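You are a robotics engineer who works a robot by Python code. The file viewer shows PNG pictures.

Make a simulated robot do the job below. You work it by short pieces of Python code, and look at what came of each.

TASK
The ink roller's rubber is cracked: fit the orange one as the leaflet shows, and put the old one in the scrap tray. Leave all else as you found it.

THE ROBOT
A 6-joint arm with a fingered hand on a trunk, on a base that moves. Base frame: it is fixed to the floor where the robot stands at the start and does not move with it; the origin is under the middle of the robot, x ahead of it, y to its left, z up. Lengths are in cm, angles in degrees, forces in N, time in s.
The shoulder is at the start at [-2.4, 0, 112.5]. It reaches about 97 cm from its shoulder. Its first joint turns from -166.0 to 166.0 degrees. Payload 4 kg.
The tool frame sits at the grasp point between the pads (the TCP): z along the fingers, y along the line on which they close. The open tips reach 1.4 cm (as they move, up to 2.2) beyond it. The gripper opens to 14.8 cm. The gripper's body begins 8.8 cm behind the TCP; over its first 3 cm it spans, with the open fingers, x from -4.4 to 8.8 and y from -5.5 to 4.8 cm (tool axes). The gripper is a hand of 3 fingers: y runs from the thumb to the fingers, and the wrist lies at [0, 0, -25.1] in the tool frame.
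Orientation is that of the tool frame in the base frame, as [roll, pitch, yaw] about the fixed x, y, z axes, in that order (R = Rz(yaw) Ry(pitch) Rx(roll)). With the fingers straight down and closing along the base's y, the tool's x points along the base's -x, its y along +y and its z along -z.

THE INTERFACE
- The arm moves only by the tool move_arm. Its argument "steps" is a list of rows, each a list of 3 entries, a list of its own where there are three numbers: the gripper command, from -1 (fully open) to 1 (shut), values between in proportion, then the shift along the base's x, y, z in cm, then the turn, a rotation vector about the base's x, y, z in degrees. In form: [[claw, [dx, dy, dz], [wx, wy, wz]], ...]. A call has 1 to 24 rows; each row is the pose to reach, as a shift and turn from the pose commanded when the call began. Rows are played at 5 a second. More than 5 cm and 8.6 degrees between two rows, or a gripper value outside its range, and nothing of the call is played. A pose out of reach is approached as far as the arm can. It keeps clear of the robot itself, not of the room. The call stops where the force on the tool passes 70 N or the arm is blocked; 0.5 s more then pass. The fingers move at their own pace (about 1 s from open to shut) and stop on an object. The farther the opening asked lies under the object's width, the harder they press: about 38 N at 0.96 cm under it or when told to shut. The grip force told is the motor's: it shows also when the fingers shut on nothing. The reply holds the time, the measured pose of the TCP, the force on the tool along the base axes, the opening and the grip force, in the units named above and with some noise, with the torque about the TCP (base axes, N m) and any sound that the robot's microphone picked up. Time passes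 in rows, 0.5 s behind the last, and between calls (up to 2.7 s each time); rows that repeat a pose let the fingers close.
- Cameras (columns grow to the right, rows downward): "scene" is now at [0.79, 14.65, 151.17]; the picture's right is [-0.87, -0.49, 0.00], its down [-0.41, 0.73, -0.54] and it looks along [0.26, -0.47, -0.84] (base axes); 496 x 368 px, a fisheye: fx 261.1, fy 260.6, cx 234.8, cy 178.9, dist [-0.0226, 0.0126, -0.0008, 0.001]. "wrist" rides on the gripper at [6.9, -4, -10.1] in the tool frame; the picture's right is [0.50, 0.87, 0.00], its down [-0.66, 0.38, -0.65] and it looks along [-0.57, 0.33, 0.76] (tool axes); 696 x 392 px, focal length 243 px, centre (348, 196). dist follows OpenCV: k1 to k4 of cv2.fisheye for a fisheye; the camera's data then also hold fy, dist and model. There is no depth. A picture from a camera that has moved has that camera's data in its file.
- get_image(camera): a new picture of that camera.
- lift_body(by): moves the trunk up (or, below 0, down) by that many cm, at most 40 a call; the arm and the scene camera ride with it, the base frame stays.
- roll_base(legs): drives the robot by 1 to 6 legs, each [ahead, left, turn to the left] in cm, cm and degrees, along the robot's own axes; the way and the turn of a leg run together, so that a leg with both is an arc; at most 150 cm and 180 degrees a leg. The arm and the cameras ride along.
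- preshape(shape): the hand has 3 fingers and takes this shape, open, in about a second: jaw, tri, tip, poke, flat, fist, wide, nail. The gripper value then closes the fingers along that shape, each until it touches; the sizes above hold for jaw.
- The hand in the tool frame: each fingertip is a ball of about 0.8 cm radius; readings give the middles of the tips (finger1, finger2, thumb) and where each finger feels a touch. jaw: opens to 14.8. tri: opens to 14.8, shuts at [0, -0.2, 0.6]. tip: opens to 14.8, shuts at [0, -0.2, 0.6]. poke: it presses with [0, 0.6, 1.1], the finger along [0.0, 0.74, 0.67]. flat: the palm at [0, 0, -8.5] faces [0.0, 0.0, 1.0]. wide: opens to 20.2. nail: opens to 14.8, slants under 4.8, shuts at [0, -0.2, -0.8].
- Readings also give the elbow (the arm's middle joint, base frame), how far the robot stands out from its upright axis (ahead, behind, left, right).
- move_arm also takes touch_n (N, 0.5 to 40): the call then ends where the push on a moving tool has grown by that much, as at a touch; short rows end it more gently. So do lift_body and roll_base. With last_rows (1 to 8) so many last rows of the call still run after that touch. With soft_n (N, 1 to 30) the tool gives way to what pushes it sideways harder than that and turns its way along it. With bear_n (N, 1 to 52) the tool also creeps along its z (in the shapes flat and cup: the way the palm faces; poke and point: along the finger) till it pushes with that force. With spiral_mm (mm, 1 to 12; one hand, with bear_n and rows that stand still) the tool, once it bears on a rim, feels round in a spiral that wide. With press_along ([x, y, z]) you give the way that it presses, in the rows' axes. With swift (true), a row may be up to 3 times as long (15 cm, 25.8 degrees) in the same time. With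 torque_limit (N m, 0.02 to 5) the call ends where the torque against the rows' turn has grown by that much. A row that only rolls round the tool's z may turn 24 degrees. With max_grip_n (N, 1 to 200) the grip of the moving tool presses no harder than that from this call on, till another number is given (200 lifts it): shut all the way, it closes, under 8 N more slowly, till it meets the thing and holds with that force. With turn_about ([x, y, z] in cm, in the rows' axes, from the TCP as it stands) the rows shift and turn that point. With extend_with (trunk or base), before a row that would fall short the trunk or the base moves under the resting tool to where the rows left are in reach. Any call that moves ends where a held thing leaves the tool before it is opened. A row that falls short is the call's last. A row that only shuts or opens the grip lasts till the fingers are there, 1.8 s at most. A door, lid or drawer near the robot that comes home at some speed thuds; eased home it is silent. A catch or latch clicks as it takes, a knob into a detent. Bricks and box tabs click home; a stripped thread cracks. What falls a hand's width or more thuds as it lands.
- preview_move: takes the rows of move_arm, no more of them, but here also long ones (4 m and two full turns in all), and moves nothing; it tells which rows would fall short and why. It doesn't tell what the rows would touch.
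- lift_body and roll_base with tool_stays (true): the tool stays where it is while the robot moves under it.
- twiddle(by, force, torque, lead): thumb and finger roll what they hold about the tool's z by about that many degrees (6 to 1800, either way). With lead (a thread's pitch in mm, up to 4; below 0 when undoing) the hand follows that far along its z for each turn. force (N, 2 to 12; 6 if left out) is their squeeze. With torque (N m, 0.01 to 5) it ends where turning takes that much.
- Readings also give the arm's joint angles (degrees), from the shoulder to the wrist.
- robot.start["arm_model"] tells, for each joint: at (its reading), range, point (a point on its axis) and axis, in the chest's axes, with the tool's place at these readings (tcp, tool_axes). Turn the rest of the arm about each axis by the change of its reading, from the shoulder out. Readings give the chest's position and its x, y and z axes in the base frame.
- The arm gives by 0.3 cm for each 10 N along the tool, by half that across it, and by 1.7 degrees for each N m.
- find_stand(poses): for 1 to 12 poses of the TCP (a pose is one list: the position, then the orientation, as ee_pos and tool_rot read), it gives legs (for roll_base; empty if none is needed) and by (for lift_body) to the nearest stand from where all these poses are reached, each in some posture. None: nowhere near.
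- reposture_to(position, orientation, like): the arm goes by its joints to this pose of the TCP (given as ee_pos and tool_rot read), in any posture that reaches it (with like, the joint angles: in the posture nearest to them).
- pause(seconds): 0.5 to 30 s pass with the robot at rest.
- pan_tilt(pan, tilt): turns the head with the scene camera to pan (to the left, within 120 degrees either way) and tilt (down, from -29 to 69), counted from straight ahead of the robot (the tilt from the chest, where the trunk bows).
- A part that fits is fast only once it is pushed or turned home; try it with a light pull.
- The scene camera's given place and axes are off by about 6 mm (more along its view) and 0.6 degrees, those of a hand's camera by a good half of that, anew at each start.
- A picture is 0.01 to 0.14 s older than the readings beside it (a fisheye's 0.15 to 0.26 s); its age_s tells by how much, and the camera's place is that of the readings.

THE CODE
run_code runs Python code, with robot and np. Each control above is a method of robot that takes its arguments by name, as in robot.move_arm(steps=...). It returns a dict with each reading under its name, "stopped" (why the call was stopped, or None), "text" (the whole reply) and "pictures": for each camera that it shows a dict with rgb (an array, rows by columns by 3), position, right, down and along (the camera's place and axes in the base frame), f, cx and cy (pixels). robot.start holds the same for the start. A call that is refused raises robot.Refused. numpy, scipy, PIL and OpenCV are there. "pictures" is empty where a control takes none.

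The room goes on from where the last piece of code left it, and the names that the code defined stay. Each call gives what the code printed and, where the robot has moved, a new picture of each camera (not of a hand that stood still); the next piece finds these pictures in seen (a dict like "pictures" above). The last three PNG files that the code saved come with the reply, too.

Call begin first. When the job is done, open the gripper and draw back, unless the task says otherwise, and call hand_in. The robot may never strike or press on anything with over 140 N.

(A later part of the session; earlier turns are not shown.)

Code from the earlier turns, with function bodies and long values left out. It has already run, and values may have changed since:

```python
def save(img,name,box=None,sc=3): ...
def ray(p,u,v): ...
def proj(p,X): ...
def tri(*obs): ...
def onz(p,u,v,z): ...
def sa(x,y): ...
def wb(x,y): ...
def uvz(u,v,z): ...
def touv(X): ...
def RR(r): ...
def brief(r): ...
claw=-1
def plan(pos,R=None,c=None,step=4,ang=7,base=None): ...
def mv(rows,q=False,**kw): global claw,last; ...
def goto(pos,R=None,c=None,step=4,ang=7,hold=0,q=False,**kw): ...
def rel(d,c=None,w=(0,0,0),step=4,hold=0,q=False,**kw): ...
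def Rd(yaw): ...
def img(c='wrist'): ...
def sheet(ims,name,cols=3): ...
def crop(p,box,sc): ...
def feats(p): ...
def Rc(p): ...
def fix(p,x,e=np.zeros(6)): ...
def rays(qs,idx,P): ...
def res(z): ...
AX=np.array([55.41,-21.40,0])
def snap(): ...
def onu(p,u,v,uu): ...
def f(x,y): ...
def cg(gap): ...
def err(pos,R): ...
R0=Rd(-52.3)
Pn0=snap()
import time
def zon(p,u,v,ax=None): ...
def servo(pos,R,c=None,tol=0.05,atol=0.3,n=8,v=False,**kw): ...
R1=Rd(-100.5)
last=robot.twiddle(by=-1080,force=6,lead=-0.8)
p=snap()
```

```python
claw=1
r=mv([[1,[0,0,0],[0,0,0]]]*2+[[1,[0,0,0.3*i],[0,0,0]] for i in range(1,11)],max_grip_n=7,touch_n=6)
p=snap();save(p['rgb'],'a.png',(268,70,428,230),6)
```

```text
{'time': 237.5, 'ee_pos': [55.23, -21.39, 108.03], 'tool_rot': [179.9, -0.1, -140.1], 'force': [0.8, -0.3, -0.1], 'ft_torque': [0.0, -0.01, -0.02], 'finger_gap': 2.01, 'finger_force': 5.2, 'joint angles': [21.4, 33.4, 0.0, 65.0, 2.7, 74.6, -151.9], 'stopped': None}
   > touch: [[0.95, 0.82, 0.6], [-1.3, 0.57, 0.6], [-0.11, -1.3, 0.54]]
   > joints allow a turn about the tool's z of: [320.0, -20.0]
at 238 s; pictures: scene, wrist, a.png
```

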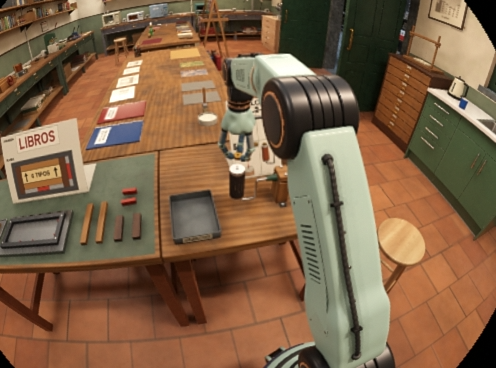

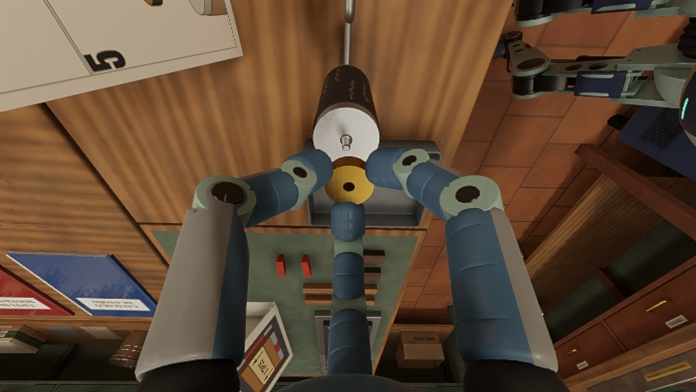

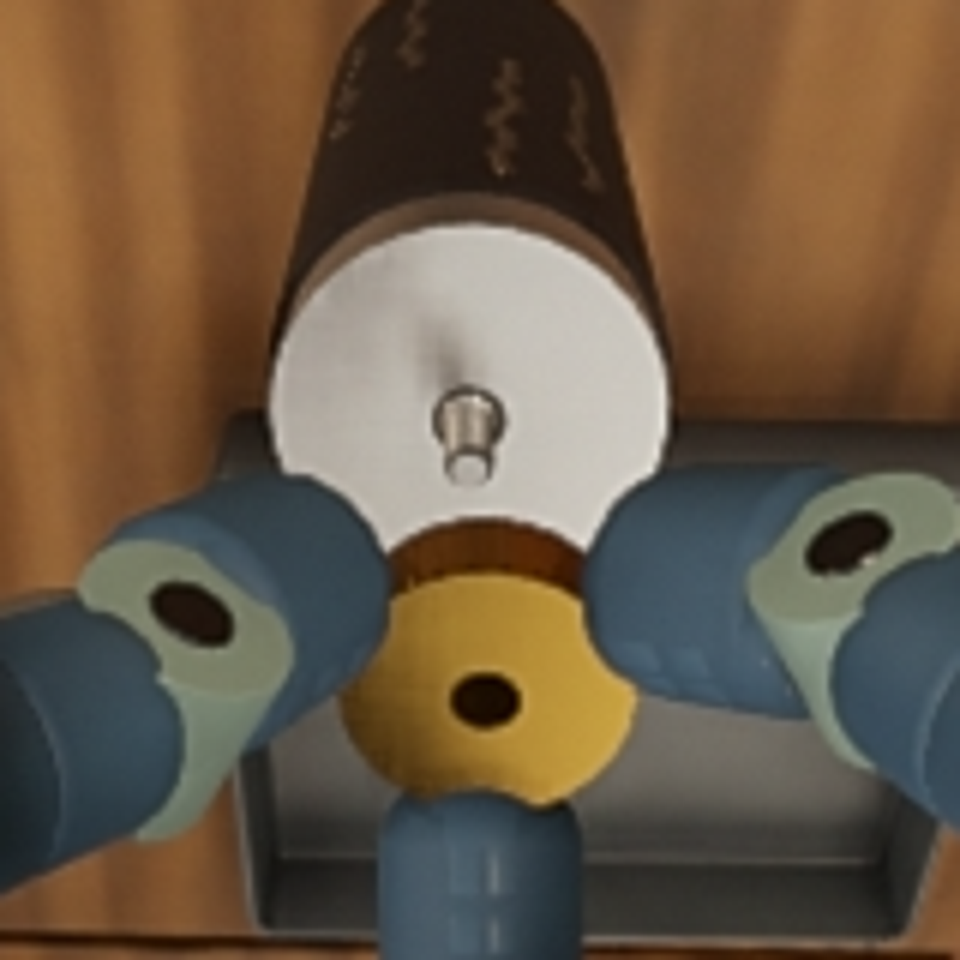

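```python
print(zon(p,268+469/6,70+469/6),zon(p,268+469/6,70+419/6))
NP=uvz(49,-24,0)
goto(uvz(52,-5,110),R0,q=True,step=3)
goto(NP+[0,0,106],R0,q=True,step=3)
goto(NP+[0,0,90],R0,step=3,hold=1)
servo(NP+[0,0,88.5],R0,tol=0.15)
p=snap()
```

```text
[ 55.51 -21.44 103.03] [ 55.51 -21.44 101.81]
{'time': 244.4, 'ee_pos': [35.92, -40.64, 90.23], 'tool_rot': [-180.0, 0.2, 127.4], 'force': [-0.3, -0.3, -0.4], 'ft_torque': [-0.01, -0.01, 0.05], 'finger_gap': 2.02, 'finger_force': 5.5, 'joint angles': [47.0, 38.5, 0.0, 91.2, 7.9, 45.1, -89.8], 'stopped': None}
   > touch: [[1.01, 0.8, 0.62], [-1.12, 0.6, 0.56], [-0.14, -1.33, 0.63]]
   > joints allow a turn about the tool's z of: [260.0, -80.0]
servo err [-0.1  -0.02  0.04] [ 0.14 -0.02 -0.2 ] F [0.0, -1.2, 0.1] n 0
at 245 s; pictures: scene, wrist
```

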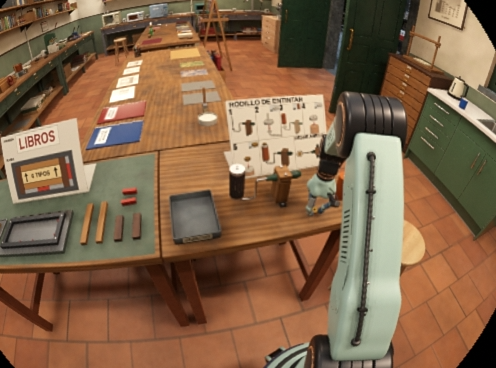

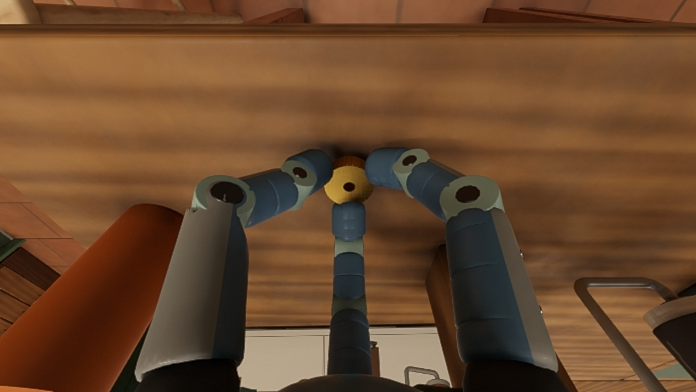

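```python
r=mv([[1,[0,0,-0.12*i],[0,0,0]] for i in range(1,22)],touch_n=2)
r=robot.pause(seconds=0.6);last=r;brief(r)
p=snap();save(p['rgb'],'a.png',(268,100,428,260),6)
```

```text
{'time': 247.1, 'ee_pos': [36.33, -40.83, 87.82], 'tool_rot': [-179.9, 0.2, 127.9], 'force': [0.9, 0.8, 0.4], 'ft_torque': [0.01, -0.02, -0.01], 'finger_gap': 2.1, 'finger_force': 5.5, 'joint angles': [46.7, 41.5, 0.0, 89.8, 7.9, 43.7, -89.9], 'stopped': "stopped in row 6: the force on the tool changed by as much as was asked; the commanded pose now lies on the row's line, as far along as the tool got"}
   > touch: [[0.97, 0.73, 0.61], [-1.29, 0.57, 0.6], [-0.07, -1.34, 0.61]]
   > joints allow a turn about the tool's z of: [260.0, -80.0]
   > stopped in row 6: the force on the tool changed by as much as was asked; the commanded pose now lies on the row's line, as far along as the tool got
{'time': 247.7, 'ee_pos': [36.33, -40.82, 87.84], 'tool_rot': [-179.9, 0.1, 127.9], 'force': [0.2, -0.1, 1.0], 'ft_torque': [0.03, -0.03, -0.02], 'finger_gap': 2.03, 'finger_force': 5.2, 'joint angles': [46.7, 41.5, 0.0, 89.9, 7.9, 43.8, -89.9], 'stopped': None}
   > mean force: [0.16, 0.0, 0.83]
   > touch: [[1.06, 0.82, 0.57], [-1.07, 0.57, 0.56], [-0.08, -1.26, 0.56]]
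at 248 s; pictures: scene, wrist, a.png
```

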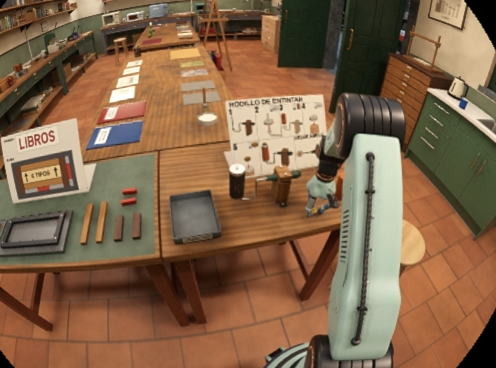

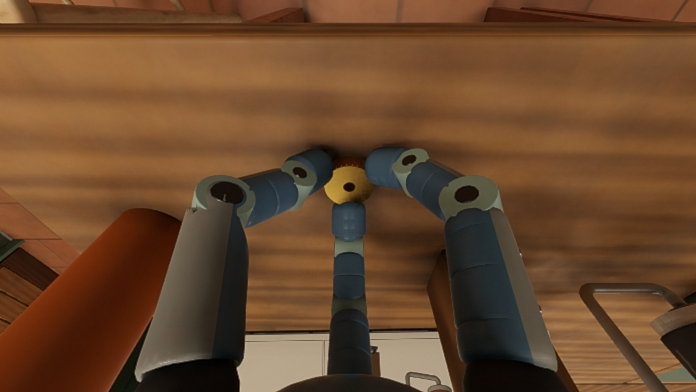

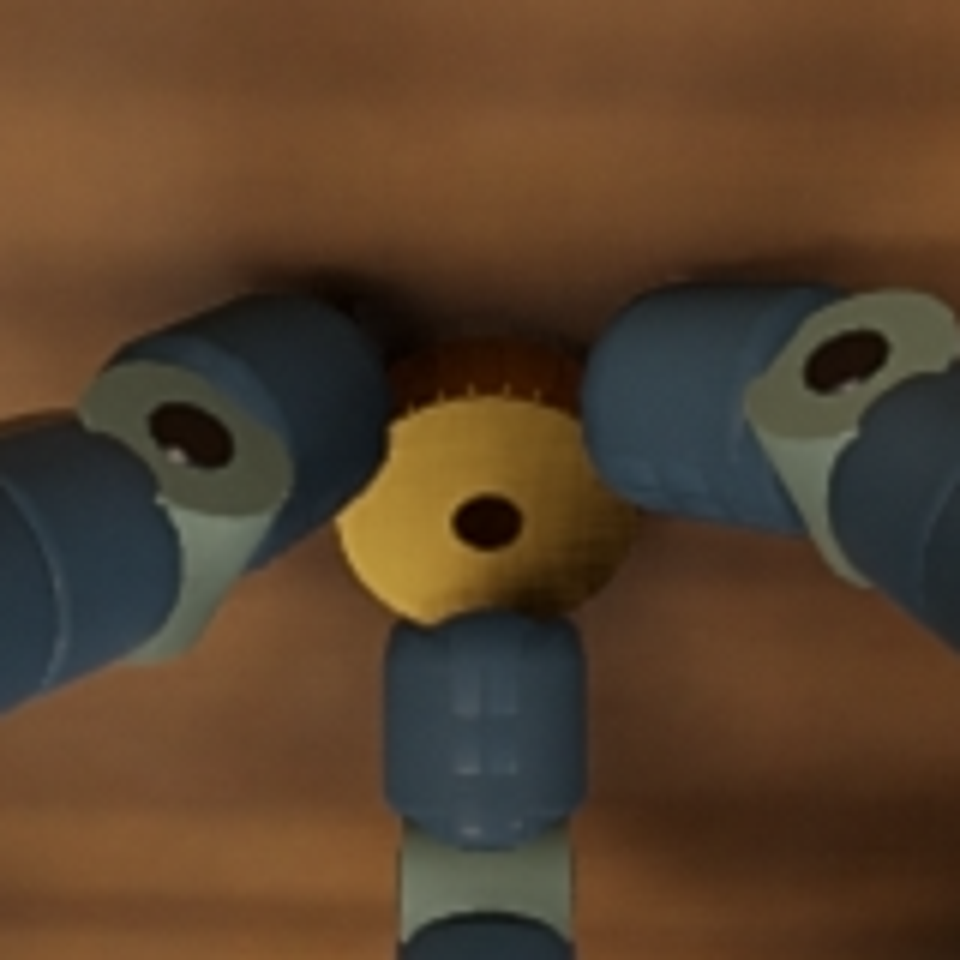

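```python
r=mv([[1,[0,0,-0.04],[0,0,0]]]+[[1,[0,0,-0.08],[0,0,0]]]*4)
```

```text
{'time': 249.2, 'ee_pos': [36.36, -40.66, 87.77], 'tool_rot': [-179.9, 0.1, 127.9], 'force': [-1.0, -0.5, 1.5], 'ft_torque': [-0.03, -0.01, 0.02], 'finger_gap': 2.1, 'finger_force': 4.9, 'joint angles': [46.6, 41.5, 0.0, 89.9, 7.9, 43.7, -89.8], 'stopped': None}
   > mean force: [-0.59, -0.76, 2.03]
   > touch: [[0.98, 0.79, 0.62], [-1.14, 0.6, 0.67], [-0.09, -1.29, 0.63]]
   > joints allow a turn about the tool's z of: [260.0, -80.0]
at 249 s; pictures: scene, wrist
```

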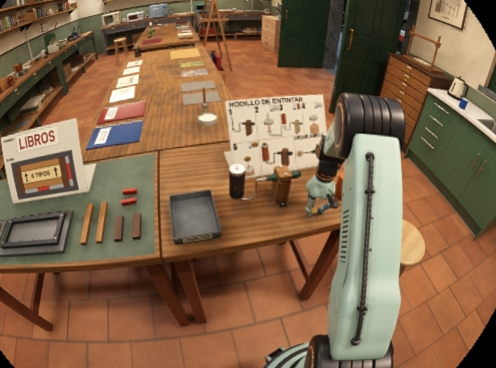

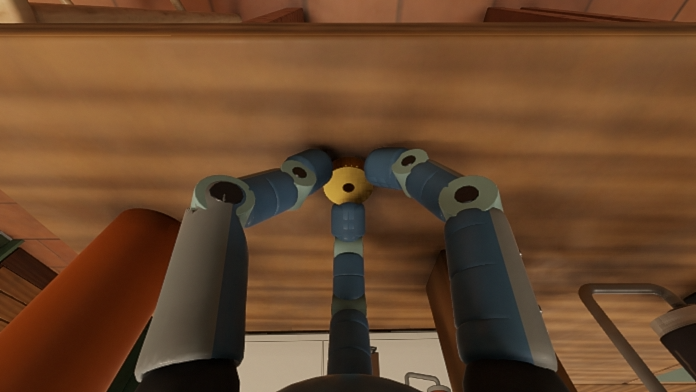

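```python
NUTPOSE=np.array(last['ee_pos'])
mv([[cg(g),[0,0,0],[0,0,0]] for g in (2.4,2.8,3.2,3.8,4.2,4.2)],q=True)
rel([0,0,3],step=0.7,hold=2,q=True)
p=snap();save(p['rgb'],'a.png',(268,80,428,240),5)
goto(NP+[0,0,108],R0,q=True)
goto(AX+[0,0,108],R0,cg(6.4),q=True)
servo(AX+[0,0,105],R0)
p=snap();save(p['rgb'],'b.png',(268,80,428,240),6);print((proj(p,AX+[0,0,103.4])-[268,80])*6,(proj(p,AX+[0,0,102.15])-[268,80])*6)
```

```text
servo err [-0.04  0.04 -0.02] [-0.28  0.04 -0.2 ] F [0.5, 0.4, 1.0] n 6
[494.93398179 555.53151644] [493.04270987 485.85579187]
at 261 s; pictures: scene, wrist, a.png, b.png
```

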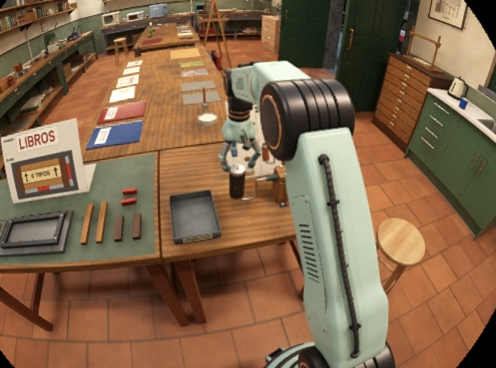

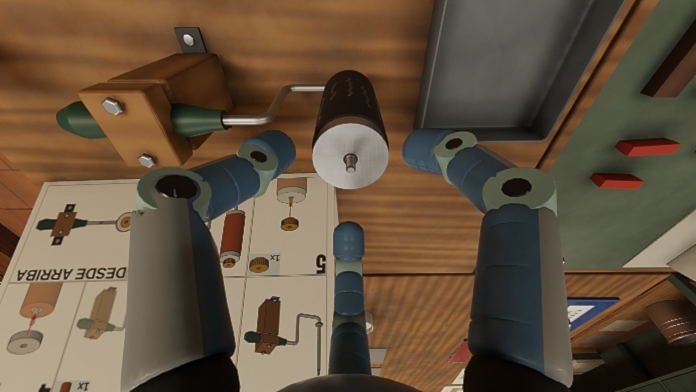

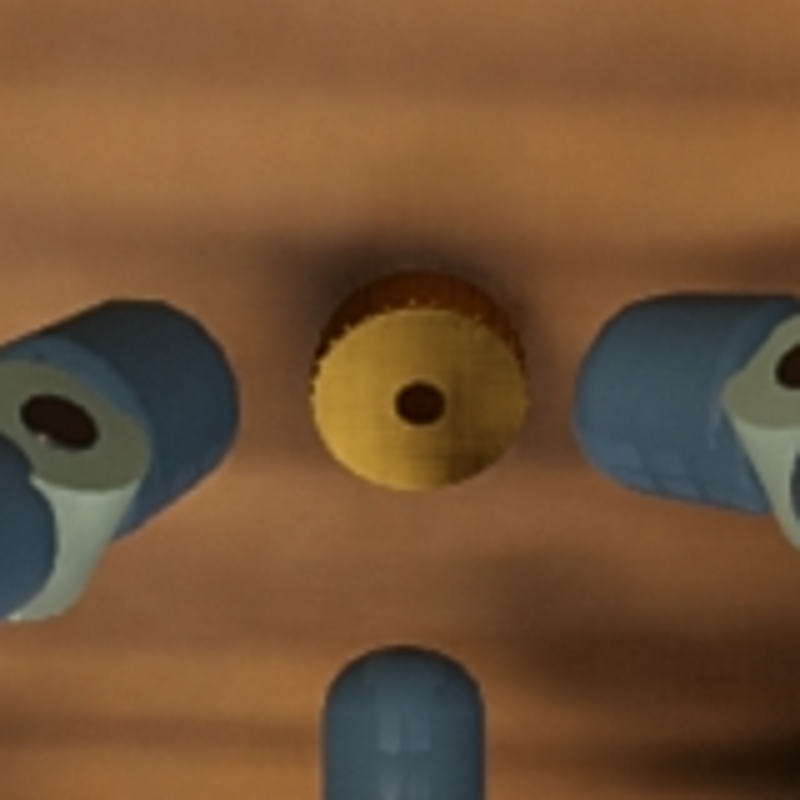

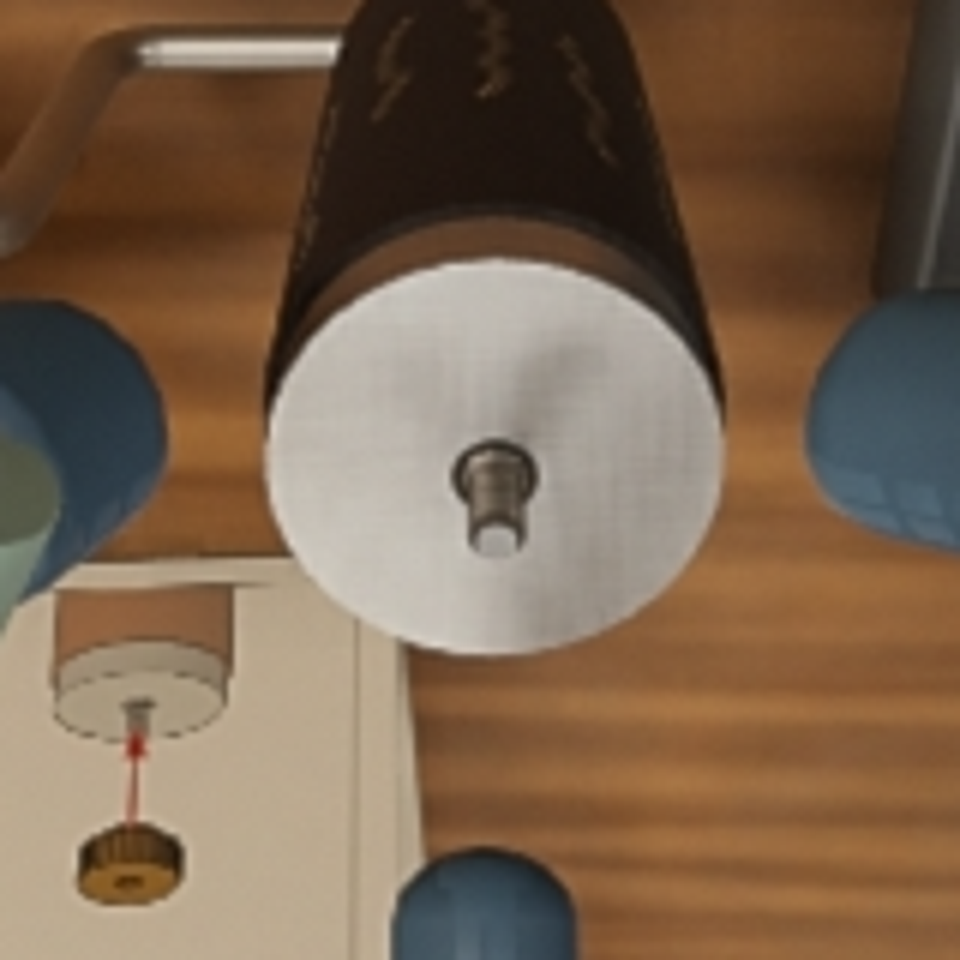

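```python
servo(AX+[0,0,102.4],R0,touch_n=4)
r=mv([[1,[0,0,0],[0,0,0]]]*5,max_grip_n=7)
p=snap();save(p['rgb'],'a.png',(268,100,428,260),6)
```

```text
servo err [-0.02  0.01  0.01] [ 0.08  0.06 -0.1 ] F [-0.6, -0.5, -0.6] n 5
{'time': 267.4, 'ee_pos': [55.41, -21.43, 102.38], 'tool_rot': [-180.0, 0.1, 127.8], 'force': [-0.7, -0.8, 0.4], 'ft_torque': [0.0, 0.03, 0.0], 'finger_gap': 3.95, 'finger_force': 6.7, 'joint angles': [21.0, 35.9, 0.0, 69.7, 2.8, 67.3, -59.8], 'stopped': None}
   > mean force: [-0.47, -0.47, 0.14]
   > touch: [[2.01, 1.04, 0.62], [-2.1, 1.21, 0.5], [0.09, -2.23, 0.57]]
   > joints allow a turn about the tool's z of: [230.0, -110.0]
at 267 s; pictures: scene, wrist, a.png
```

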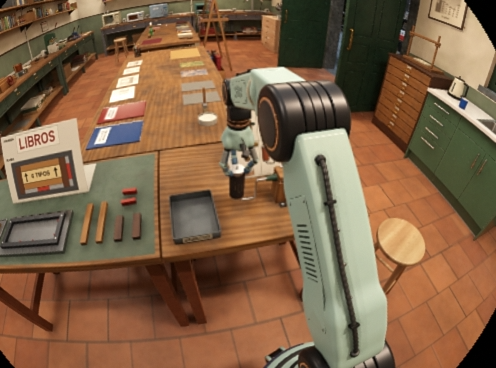

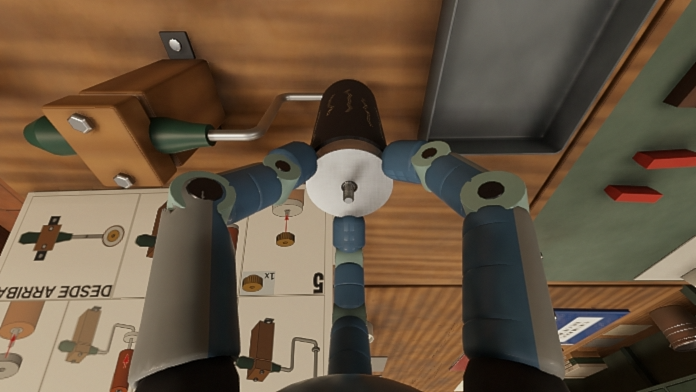

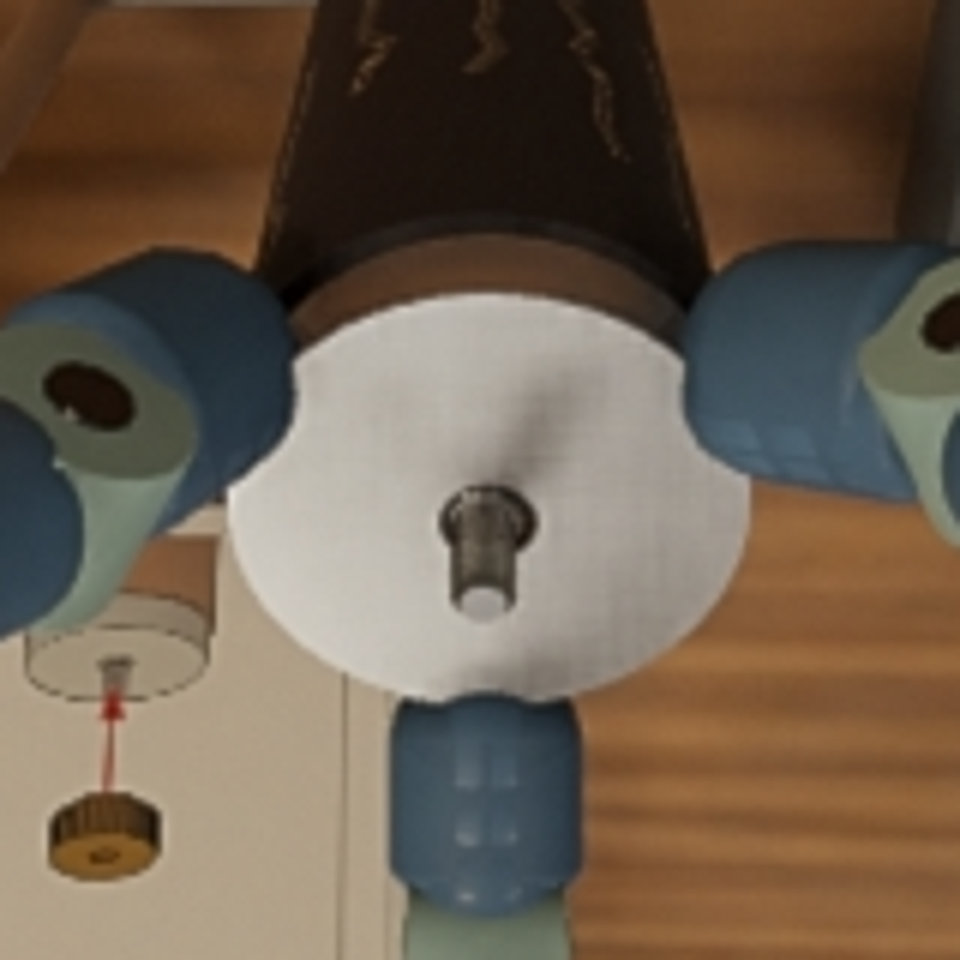

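```python
Pw0=p
r=mv([[1,[0,0,0.25*i],[0,0,0]] for i in range(1,19)]+[[1,[0,0,4.5],[0,0,0]]]*2,touch_n=6)
p=snap();Pw1=p;save(p['rgb'],'a.png',(268,70,428,230),6)
```

```text
{'time': 271.6, 'ee_pos': [55.34, -21.48, 106.95], 'tool_rot': [-180.0, 0.1, 127.8], 'force': [-0.1, -0.7, -0.1], 'ft_torque': [0.0, 0.0, 0.02], 'finger_gap': 3.94, 'finger_force': 7.0, 'joint angles': [21.4, 33.9, 0.0, 65.7, 2.8, 73.3, -59.8], 'stopped': None}
   > mean force: [-0.01, 0.09, -0.36]
   > touch: [[1.99, 1.06, 0.55], [-2.0, 1.25, 0.65], [0.06, -2.15, 0.58]]
   > joints allow a turn about the tool's z of: [230.0, -110.0]
at 272 s; pictures: scene, wrist, a.png
```

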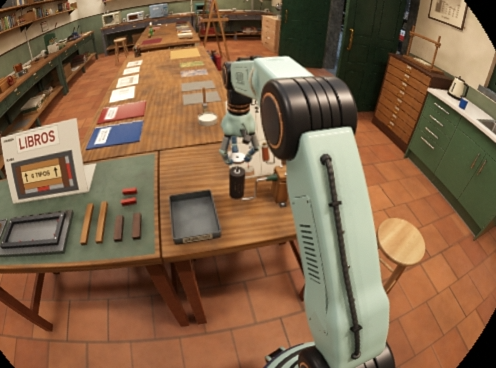

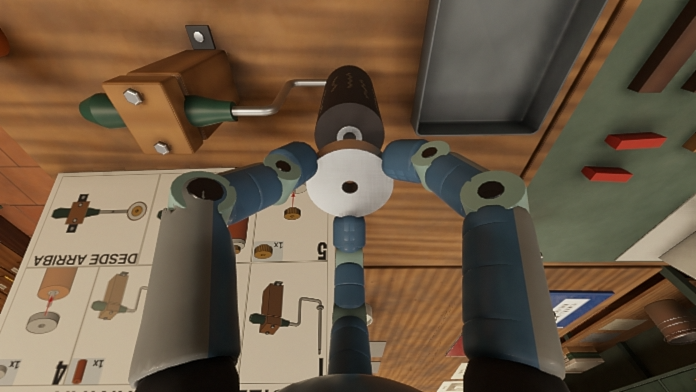

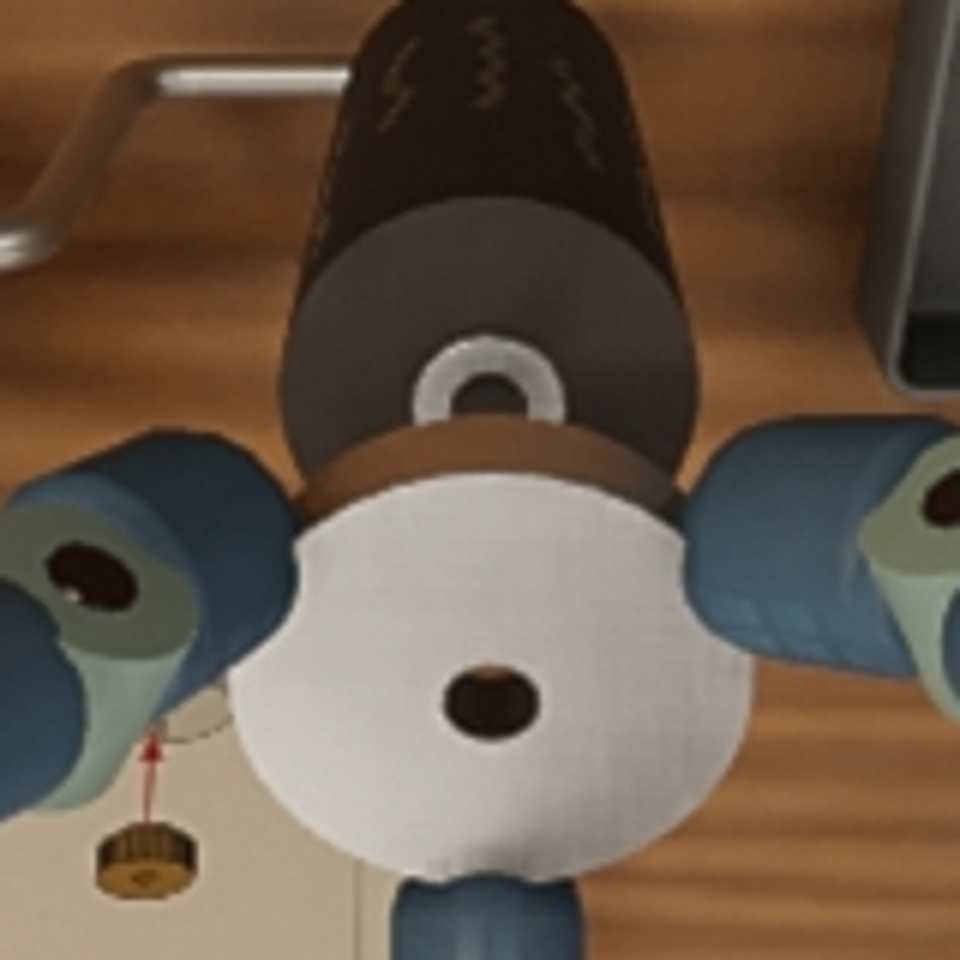

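```python
WP=uvz(48.5,-6,0)
goto(WP+[0,0,107],R0,q=True,step=3)
goto(WP+[0,0,90],R0,step=3,hold=1,q=True)
servo(WP+[0,0,88.3],R0,tol=0.15)
r=mv([[1,[0,0,-0.1*i],[0,0,0]] for i in range(1,16)],touch_n=2.5)
r=robot.pause(seconds=0.6);last=r;brief(r)
p=snap();save(p['rgb'],'a.png',(268,100,428,260),6)
```

```text
servo err [-0.12 -0.   -0.14] [ 0.24  0.18 -0.3 ] F [-0.4, -0.6, -0.7] n 1
{'time': 278.6, 'ee_pos': [42.78, -24.03, 87.74], 'tool_rot': [-180.0, 0.2, 128.0], 'force': [-0.1, -0.2, 0.4], 'ft_torque': [0.01, -0.01, 0.0], 'finger_gap': 3.85, 'finger_force': 7.0, 'joint angles': [28.0, 34.5, 0.0, 102.3, 5.7, 36.4, -70.4], 'stopped': "stopped in row 10: the force on the tool changed by as much as was asked; the commanded pose now lies on the row's line, as far along as the tool got"}
   > touch: [[2.08, 1.08, 0.6], [-2.05, 1.18, 0.56], [0.11, -2.11, 0.62]]
   > joints allow a turn about the tool's z of: [240.0, -100.0]
   > stopped in row 10: the force on the tool changed by as much as was asked; the commanded pose now lies on the row's line, as far along as the tool got
{'time': 279.2, 'ee_pos': [42.78, -24.03, 87.75], 'tool_rot': [-180.0, 0.2, 128.0], 'force': [-0.1, 0.6, 0.1], 'ft_torque': [0.01, 0.02, 0.02], 'finger_gap': 3.86, 'finger_force': 6.9, 'joint angles': [28.0, 34.5, 0.0, 102.3, 5.7, 36.4, -70.4], 'stopped': None}
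   > mean force: [0.2, 0.09, 0.14]
   > touch: [[2.07, 1.14, 0.74], [-2.07, 1.34, 0.61], [0.04, -2.04, 0.59]]
at 279 s; pictures: scene, wrist, a.png
```

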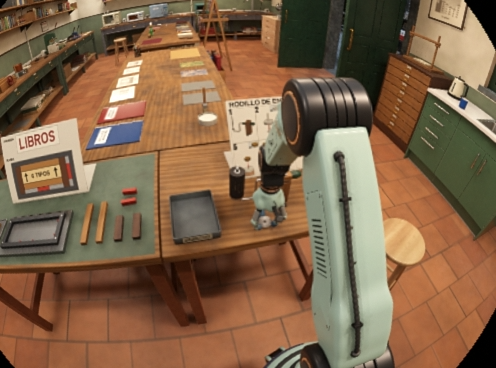

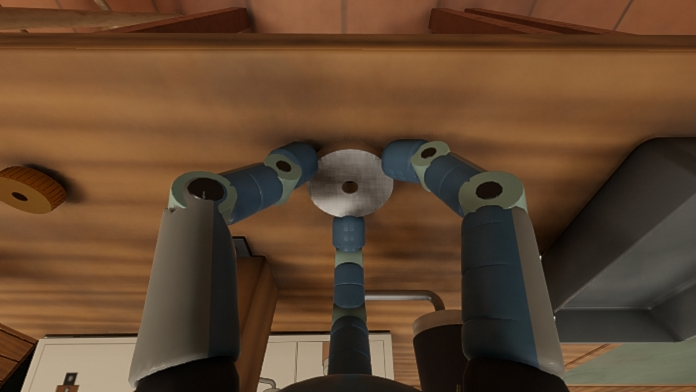

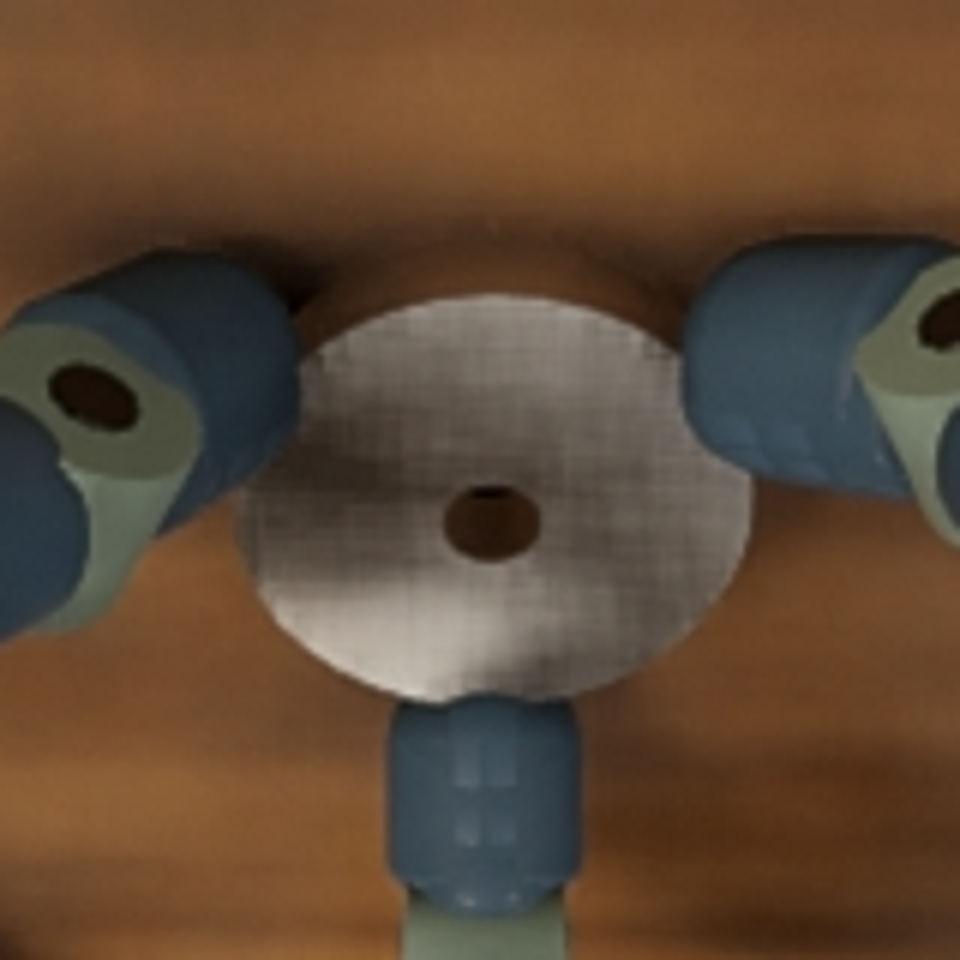

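```python
for i in range(5):
    r=mv([[1,[0,0,-0.08],[0,0,0]]]*4,q=True);print(r['ee_pos'],r['mean force'])
    if r['mean force'][2]>1.0:break
```

```text
[42.78, -24.02, 87.72] [-0.01, 0.06, 1.56]
at 280 s; pictures: scene, wrist
```

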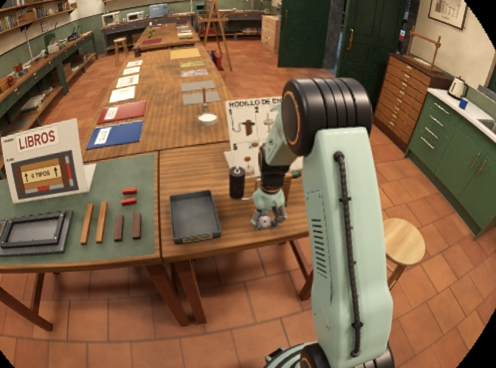

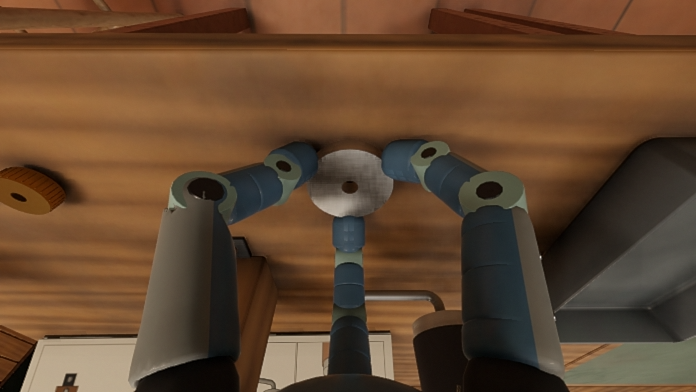

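```python
WPOSE=np.array(last['ee_pos'])
mv([[cg(g),[0,0,0],[0,0,0]] for g in (4.2,4.5,4.9,5.4,6,6)])
p=snap();save(p['rgb'],'a.png',(268,100,428,260),6)
rel([0,0,3],step=0.7,hold=2,q=True)
goto(WP+[0,0,108],R0,q=True)
goto(AX+[0,0,108],R0,cg(7),q=True)
servo(AX+[0,0,104],R0)
p=snap();save(p['rgb'],'b.png',(268,80,428,240),6);print((proj(p,AX+[0,0,103.3])-[268,80])*6,(proj(p,AX+[0,0,101.1])-[268,80])*6)
```

```text
{'time': 282.6, 'ee_pos': [42.76, -23.99, 87.73], 'tool_rot': [180.0, 0.1, 128.1], 'force': [0.4, 0.8, 3.1], 'ft_torque': [0.09, 0.03, -0.01], 'finger_gap': 6.01, 'finger_force': 0.1, 'joint angles': [28.0, 34.6, 0.0, 102.3, 5.9, 36.5, -70.6], 'stopped': None}
   > mean force: [0.16, -0.43, 1.7]
   > touch: [[3.63, 2.03, 1.61], -, -]
   > joints allow a turn about the tool's z of: [240.0, -100.0]
servo err [-0.09 -0.08  0.02] [ 0.2 -0.1  0.1] F [-0.1, 0.4, -0.4] n 7
[490.30419237 595.93038218] [489.31158727 469.24343628]
at 293 s; pictures: scene, wrist, a.png, b.png
```

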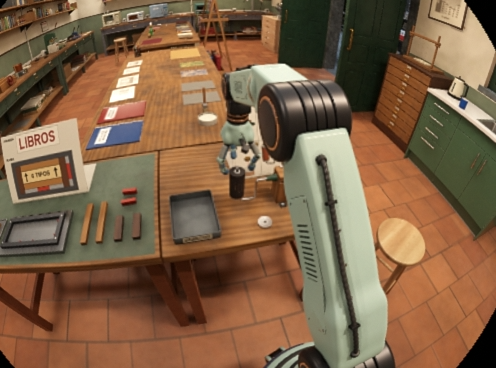

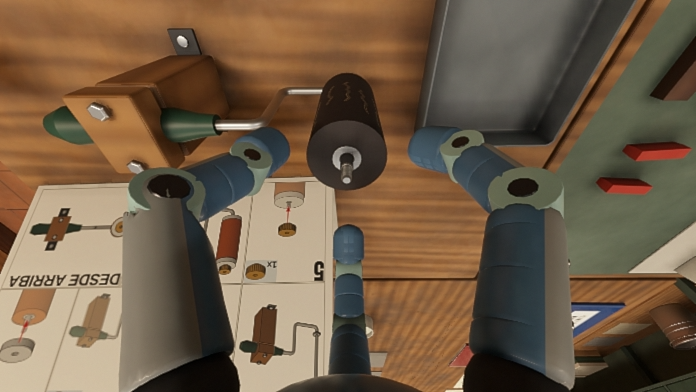

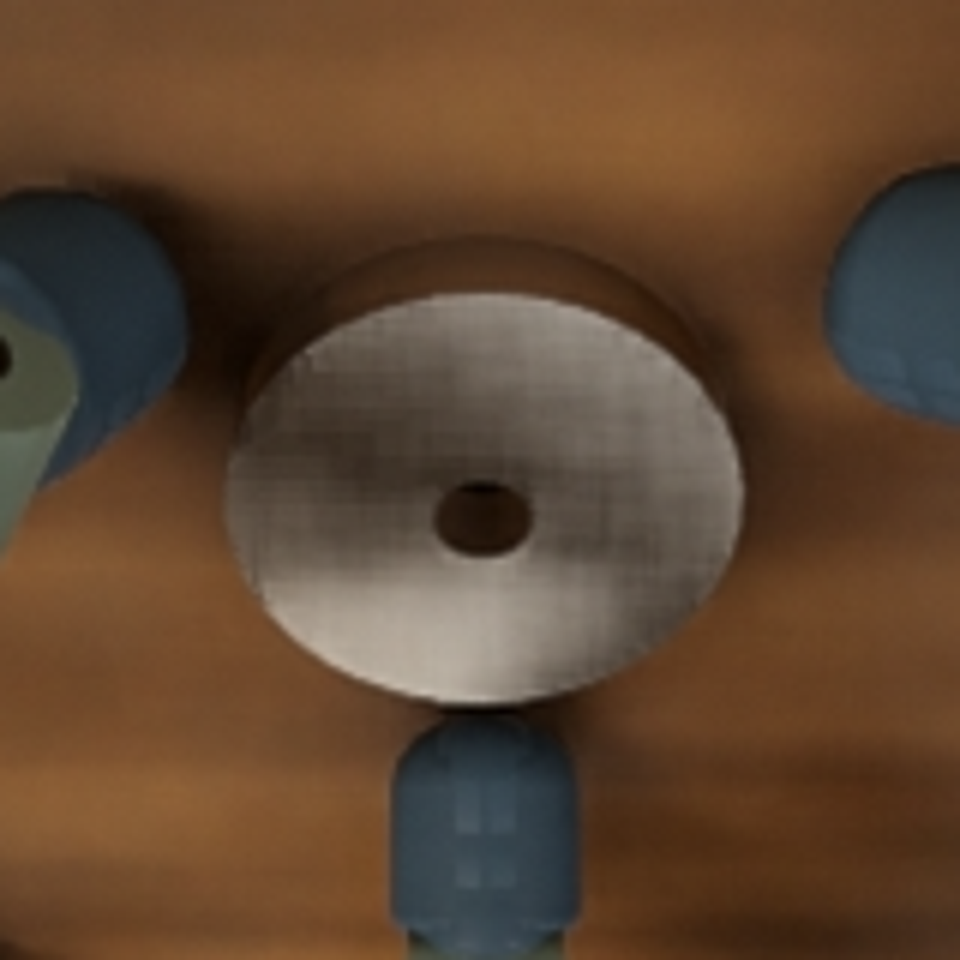

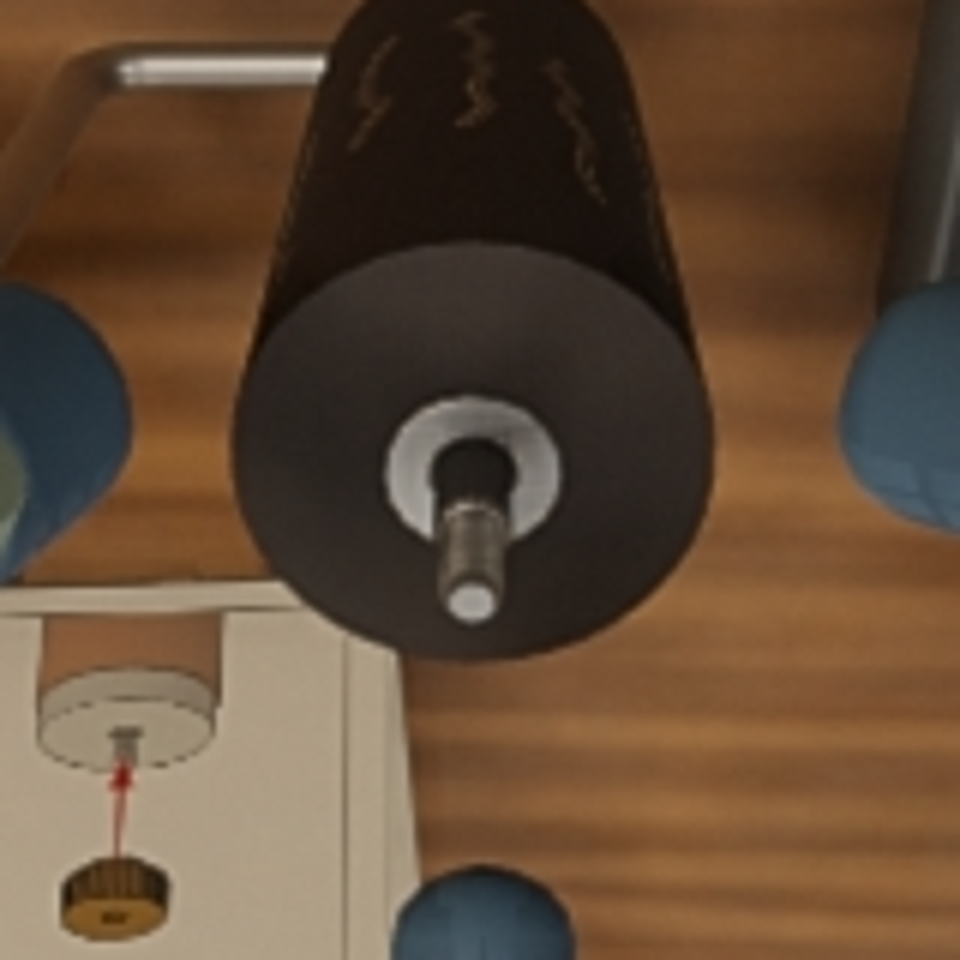

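```python
def intool(p,u,v,zt):
    # point seen at pixel (u,v), lying zt beyond the TCP: offset from the tool axis in base axes
    o,d=ray(p,u,v);X=o+d*((p['ee'][2]-zt)-o[2])/d[2];return (X-p['ee']).round(2)
print('stud seen at',onz(p,268+472/6,80+602/6,103.3),'hub',onz(p,268+474/6,80+472/6,101.1),last['ee_pos'])
d=onz(p,268+474/6,80+472/6,101.1)-last['ee_pos'];d[2]=99.7-last['ee_pos'][2];print(d)
rel(d,step=0.6,hold=2,touch_n=4)
r=mv([[1,[0,0,0],[0,0,0]]]*5,max_grip_n=12)
p=snap();Pr0=p;save(p['rgb'],'a.png',(268,100,428,260),6)
```

```text
stud seen at [ 55.41 -21.58 103.3 ] hub [ 55.38 -21.56 101.1 ] [55.5, -21.32, 103.98]
[-0.12 -0.24 -4.28]
{'time': 295.7, 'ee_pos': [55.18, -21.6, 99.66], 'tool_rot': [-179.8, 0.1, 127.6], 'force': [0.4, 0.6, 0.3], 'ft_torque': [0.0, 0.01, 0.0], 'finger_gap': 6.86, 'finger_force': 0.1, 'joint angles': [21.2, 37.6, 0.0, 71.5, 2.9, 64.0, -60.0], 'stopped': None}
   > mean force: [0.01, -0.35, -0.44]
   > joints allow a turn about the tool's z of: [230.0, -110.0]
{'time': 297.7, 'ee_pos': [55.18, -21.61, 99.63], 'tool_rot': [-179.8, 0.0, 127.6], 'force': [-1.0, 0.6, -1.0], 'ft_torque': [0.01, 0.01, 0.01], 'finger_gap': 4.09, 'finger_force': 11.8, 'joint angles': [21.2, 37.6, 0.0, 71.5, 2.9, 64.0, -60.0], 'stopped': None}
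   > mean force: [-0.24, 0.01, -0.01]
   > touch: [[2.2, 1.15, 0.63], [-2.05, 1.38, 0.5], [0.15, -2.07, 0.54]]
   > joints allow a turn about the tool's z of: [230.0, -110.0]
at 298 s; pictures: scene, wrist, a.png
```

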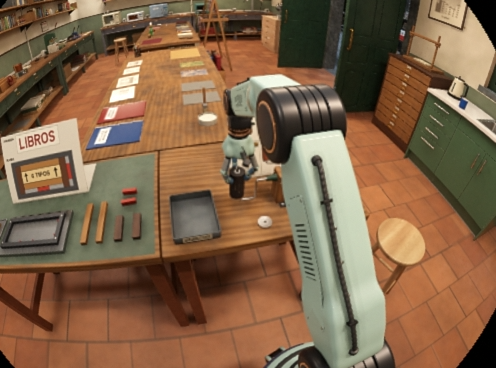

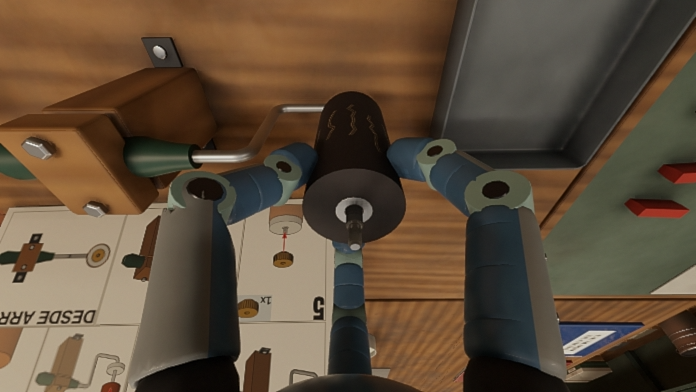

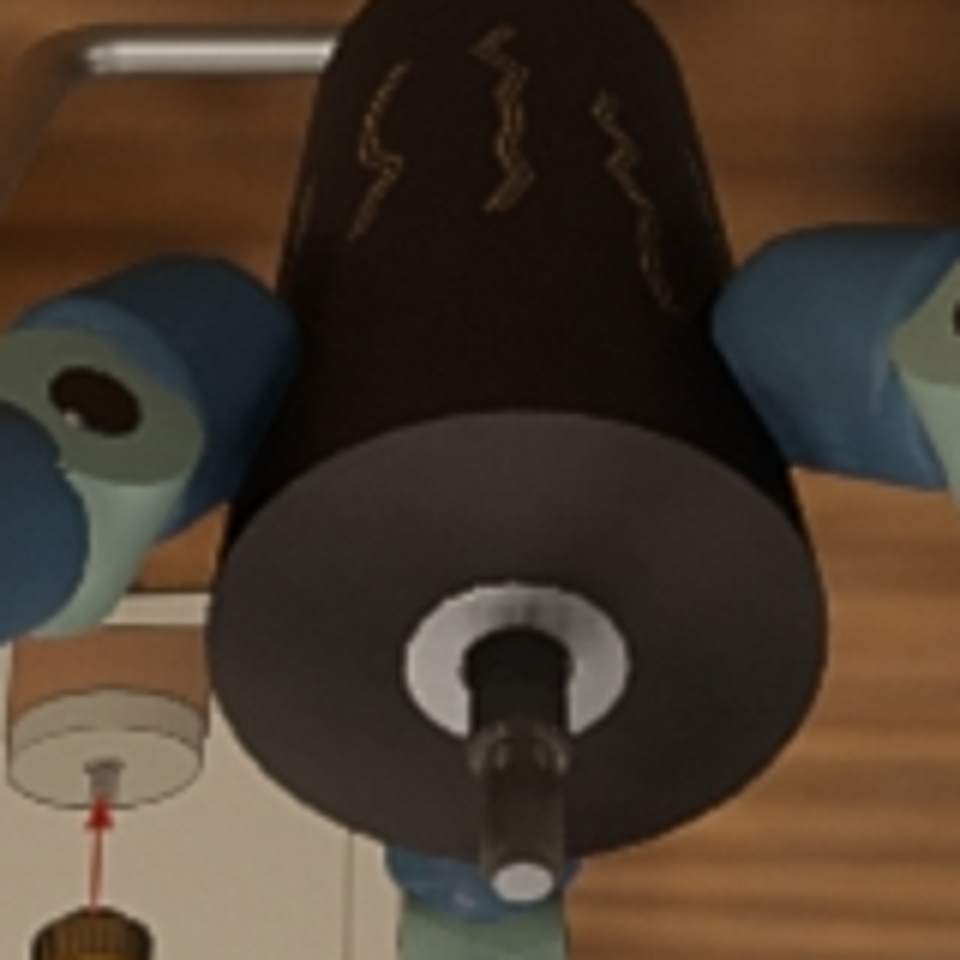

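```python
refs=[]
for k in range(3):
    r=mv([[1,[0,0,0.4*i],[0,0,0]] for i in range(1,10)]+[[1,[0,0,3.6],[0,0,0]]]*3,touch_n=8)
    refs.append(snap())
    if r['stopped']:break
sheet([crop(p,(248,50,448,250),3) for p in refs],'a.png')
save(img('scene')['rgb'],'b.png',(200,120,300,220),8)
```

```text
{'time': 300.3, 'ee_pos': [55.38, -21.6, 103.14], 'tool_rot': [-179.8, 0.1, 127.6], 'force': [-1.2, -0.9, -2.8], 'ft_torque': [-0.02, 0.0, 0.01], 'finger_gap': 4.03, 'finger_force': 12.1, 'joint angles': [21.3, 35.8, 0.0, 68.8, 2.8, 68.5, -59.9], 'stopped': None}
   > mean force: [-1.29, 0.12, -2.52]
   > touch: [[2.22, 1.24, 0.61], [-2.08, 1.43, 0.52], [0.13, -2.08, 0.69]]
   > joints allow a turn about the tool's z of: [230.0, -110.0]
{'time': 302.9, 'ee_pos': [55.42, -21.72, 106.82], 'tool_rot': [-179.8, 0.1, 127.6], 'force': [-0.4, 0.2, -3.3], 'ft_torque': [-0.02, 0.02, 0.01], 'finger_gap': 4.03, 'finger_force': 12.2, 'joint angles': [21.5, 34.2, 0.0, 65.2, 2.8, 73.6, -59.8], 'stopped': None}
   > mean force: [0.17, 0.52, -2.08]
   > touch: [[2.18, 1.37, 0.58], [-2.0, 1.43, 0.5], [0.12, -2.11, 0.61]]
   > joints allow a turn about the tool's z of: [230.0, -110.0]
{'time': 305.5, 'ee_pos': [55.35, -21.81, 110.38], 'tool_rot': [-179.8, 0.0, 127.6], 'force': [0.3, 0.9, -2.4], 'ft_torque': [0.04, 0.04, -0.01], 'finger_gap': 4.07, 'finger_force': 12.1, 'joint angles': [21.8, 33.4, 0.0, 60.9, 2.8, 78.8, -59.8], 'stopped': None}
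   > mean force: [-0.65, 0.45, -2.58]
   > touch: [[2.19, 1.2, 0.59], [-2.02, 1.42, 0.5], [0.07, -2.11, 0.64]]
   > joints allow a turn about the tool's z of: [230.0, -110.0]
at 306 s; pictures: scene, wrist, a.png, b.png
```

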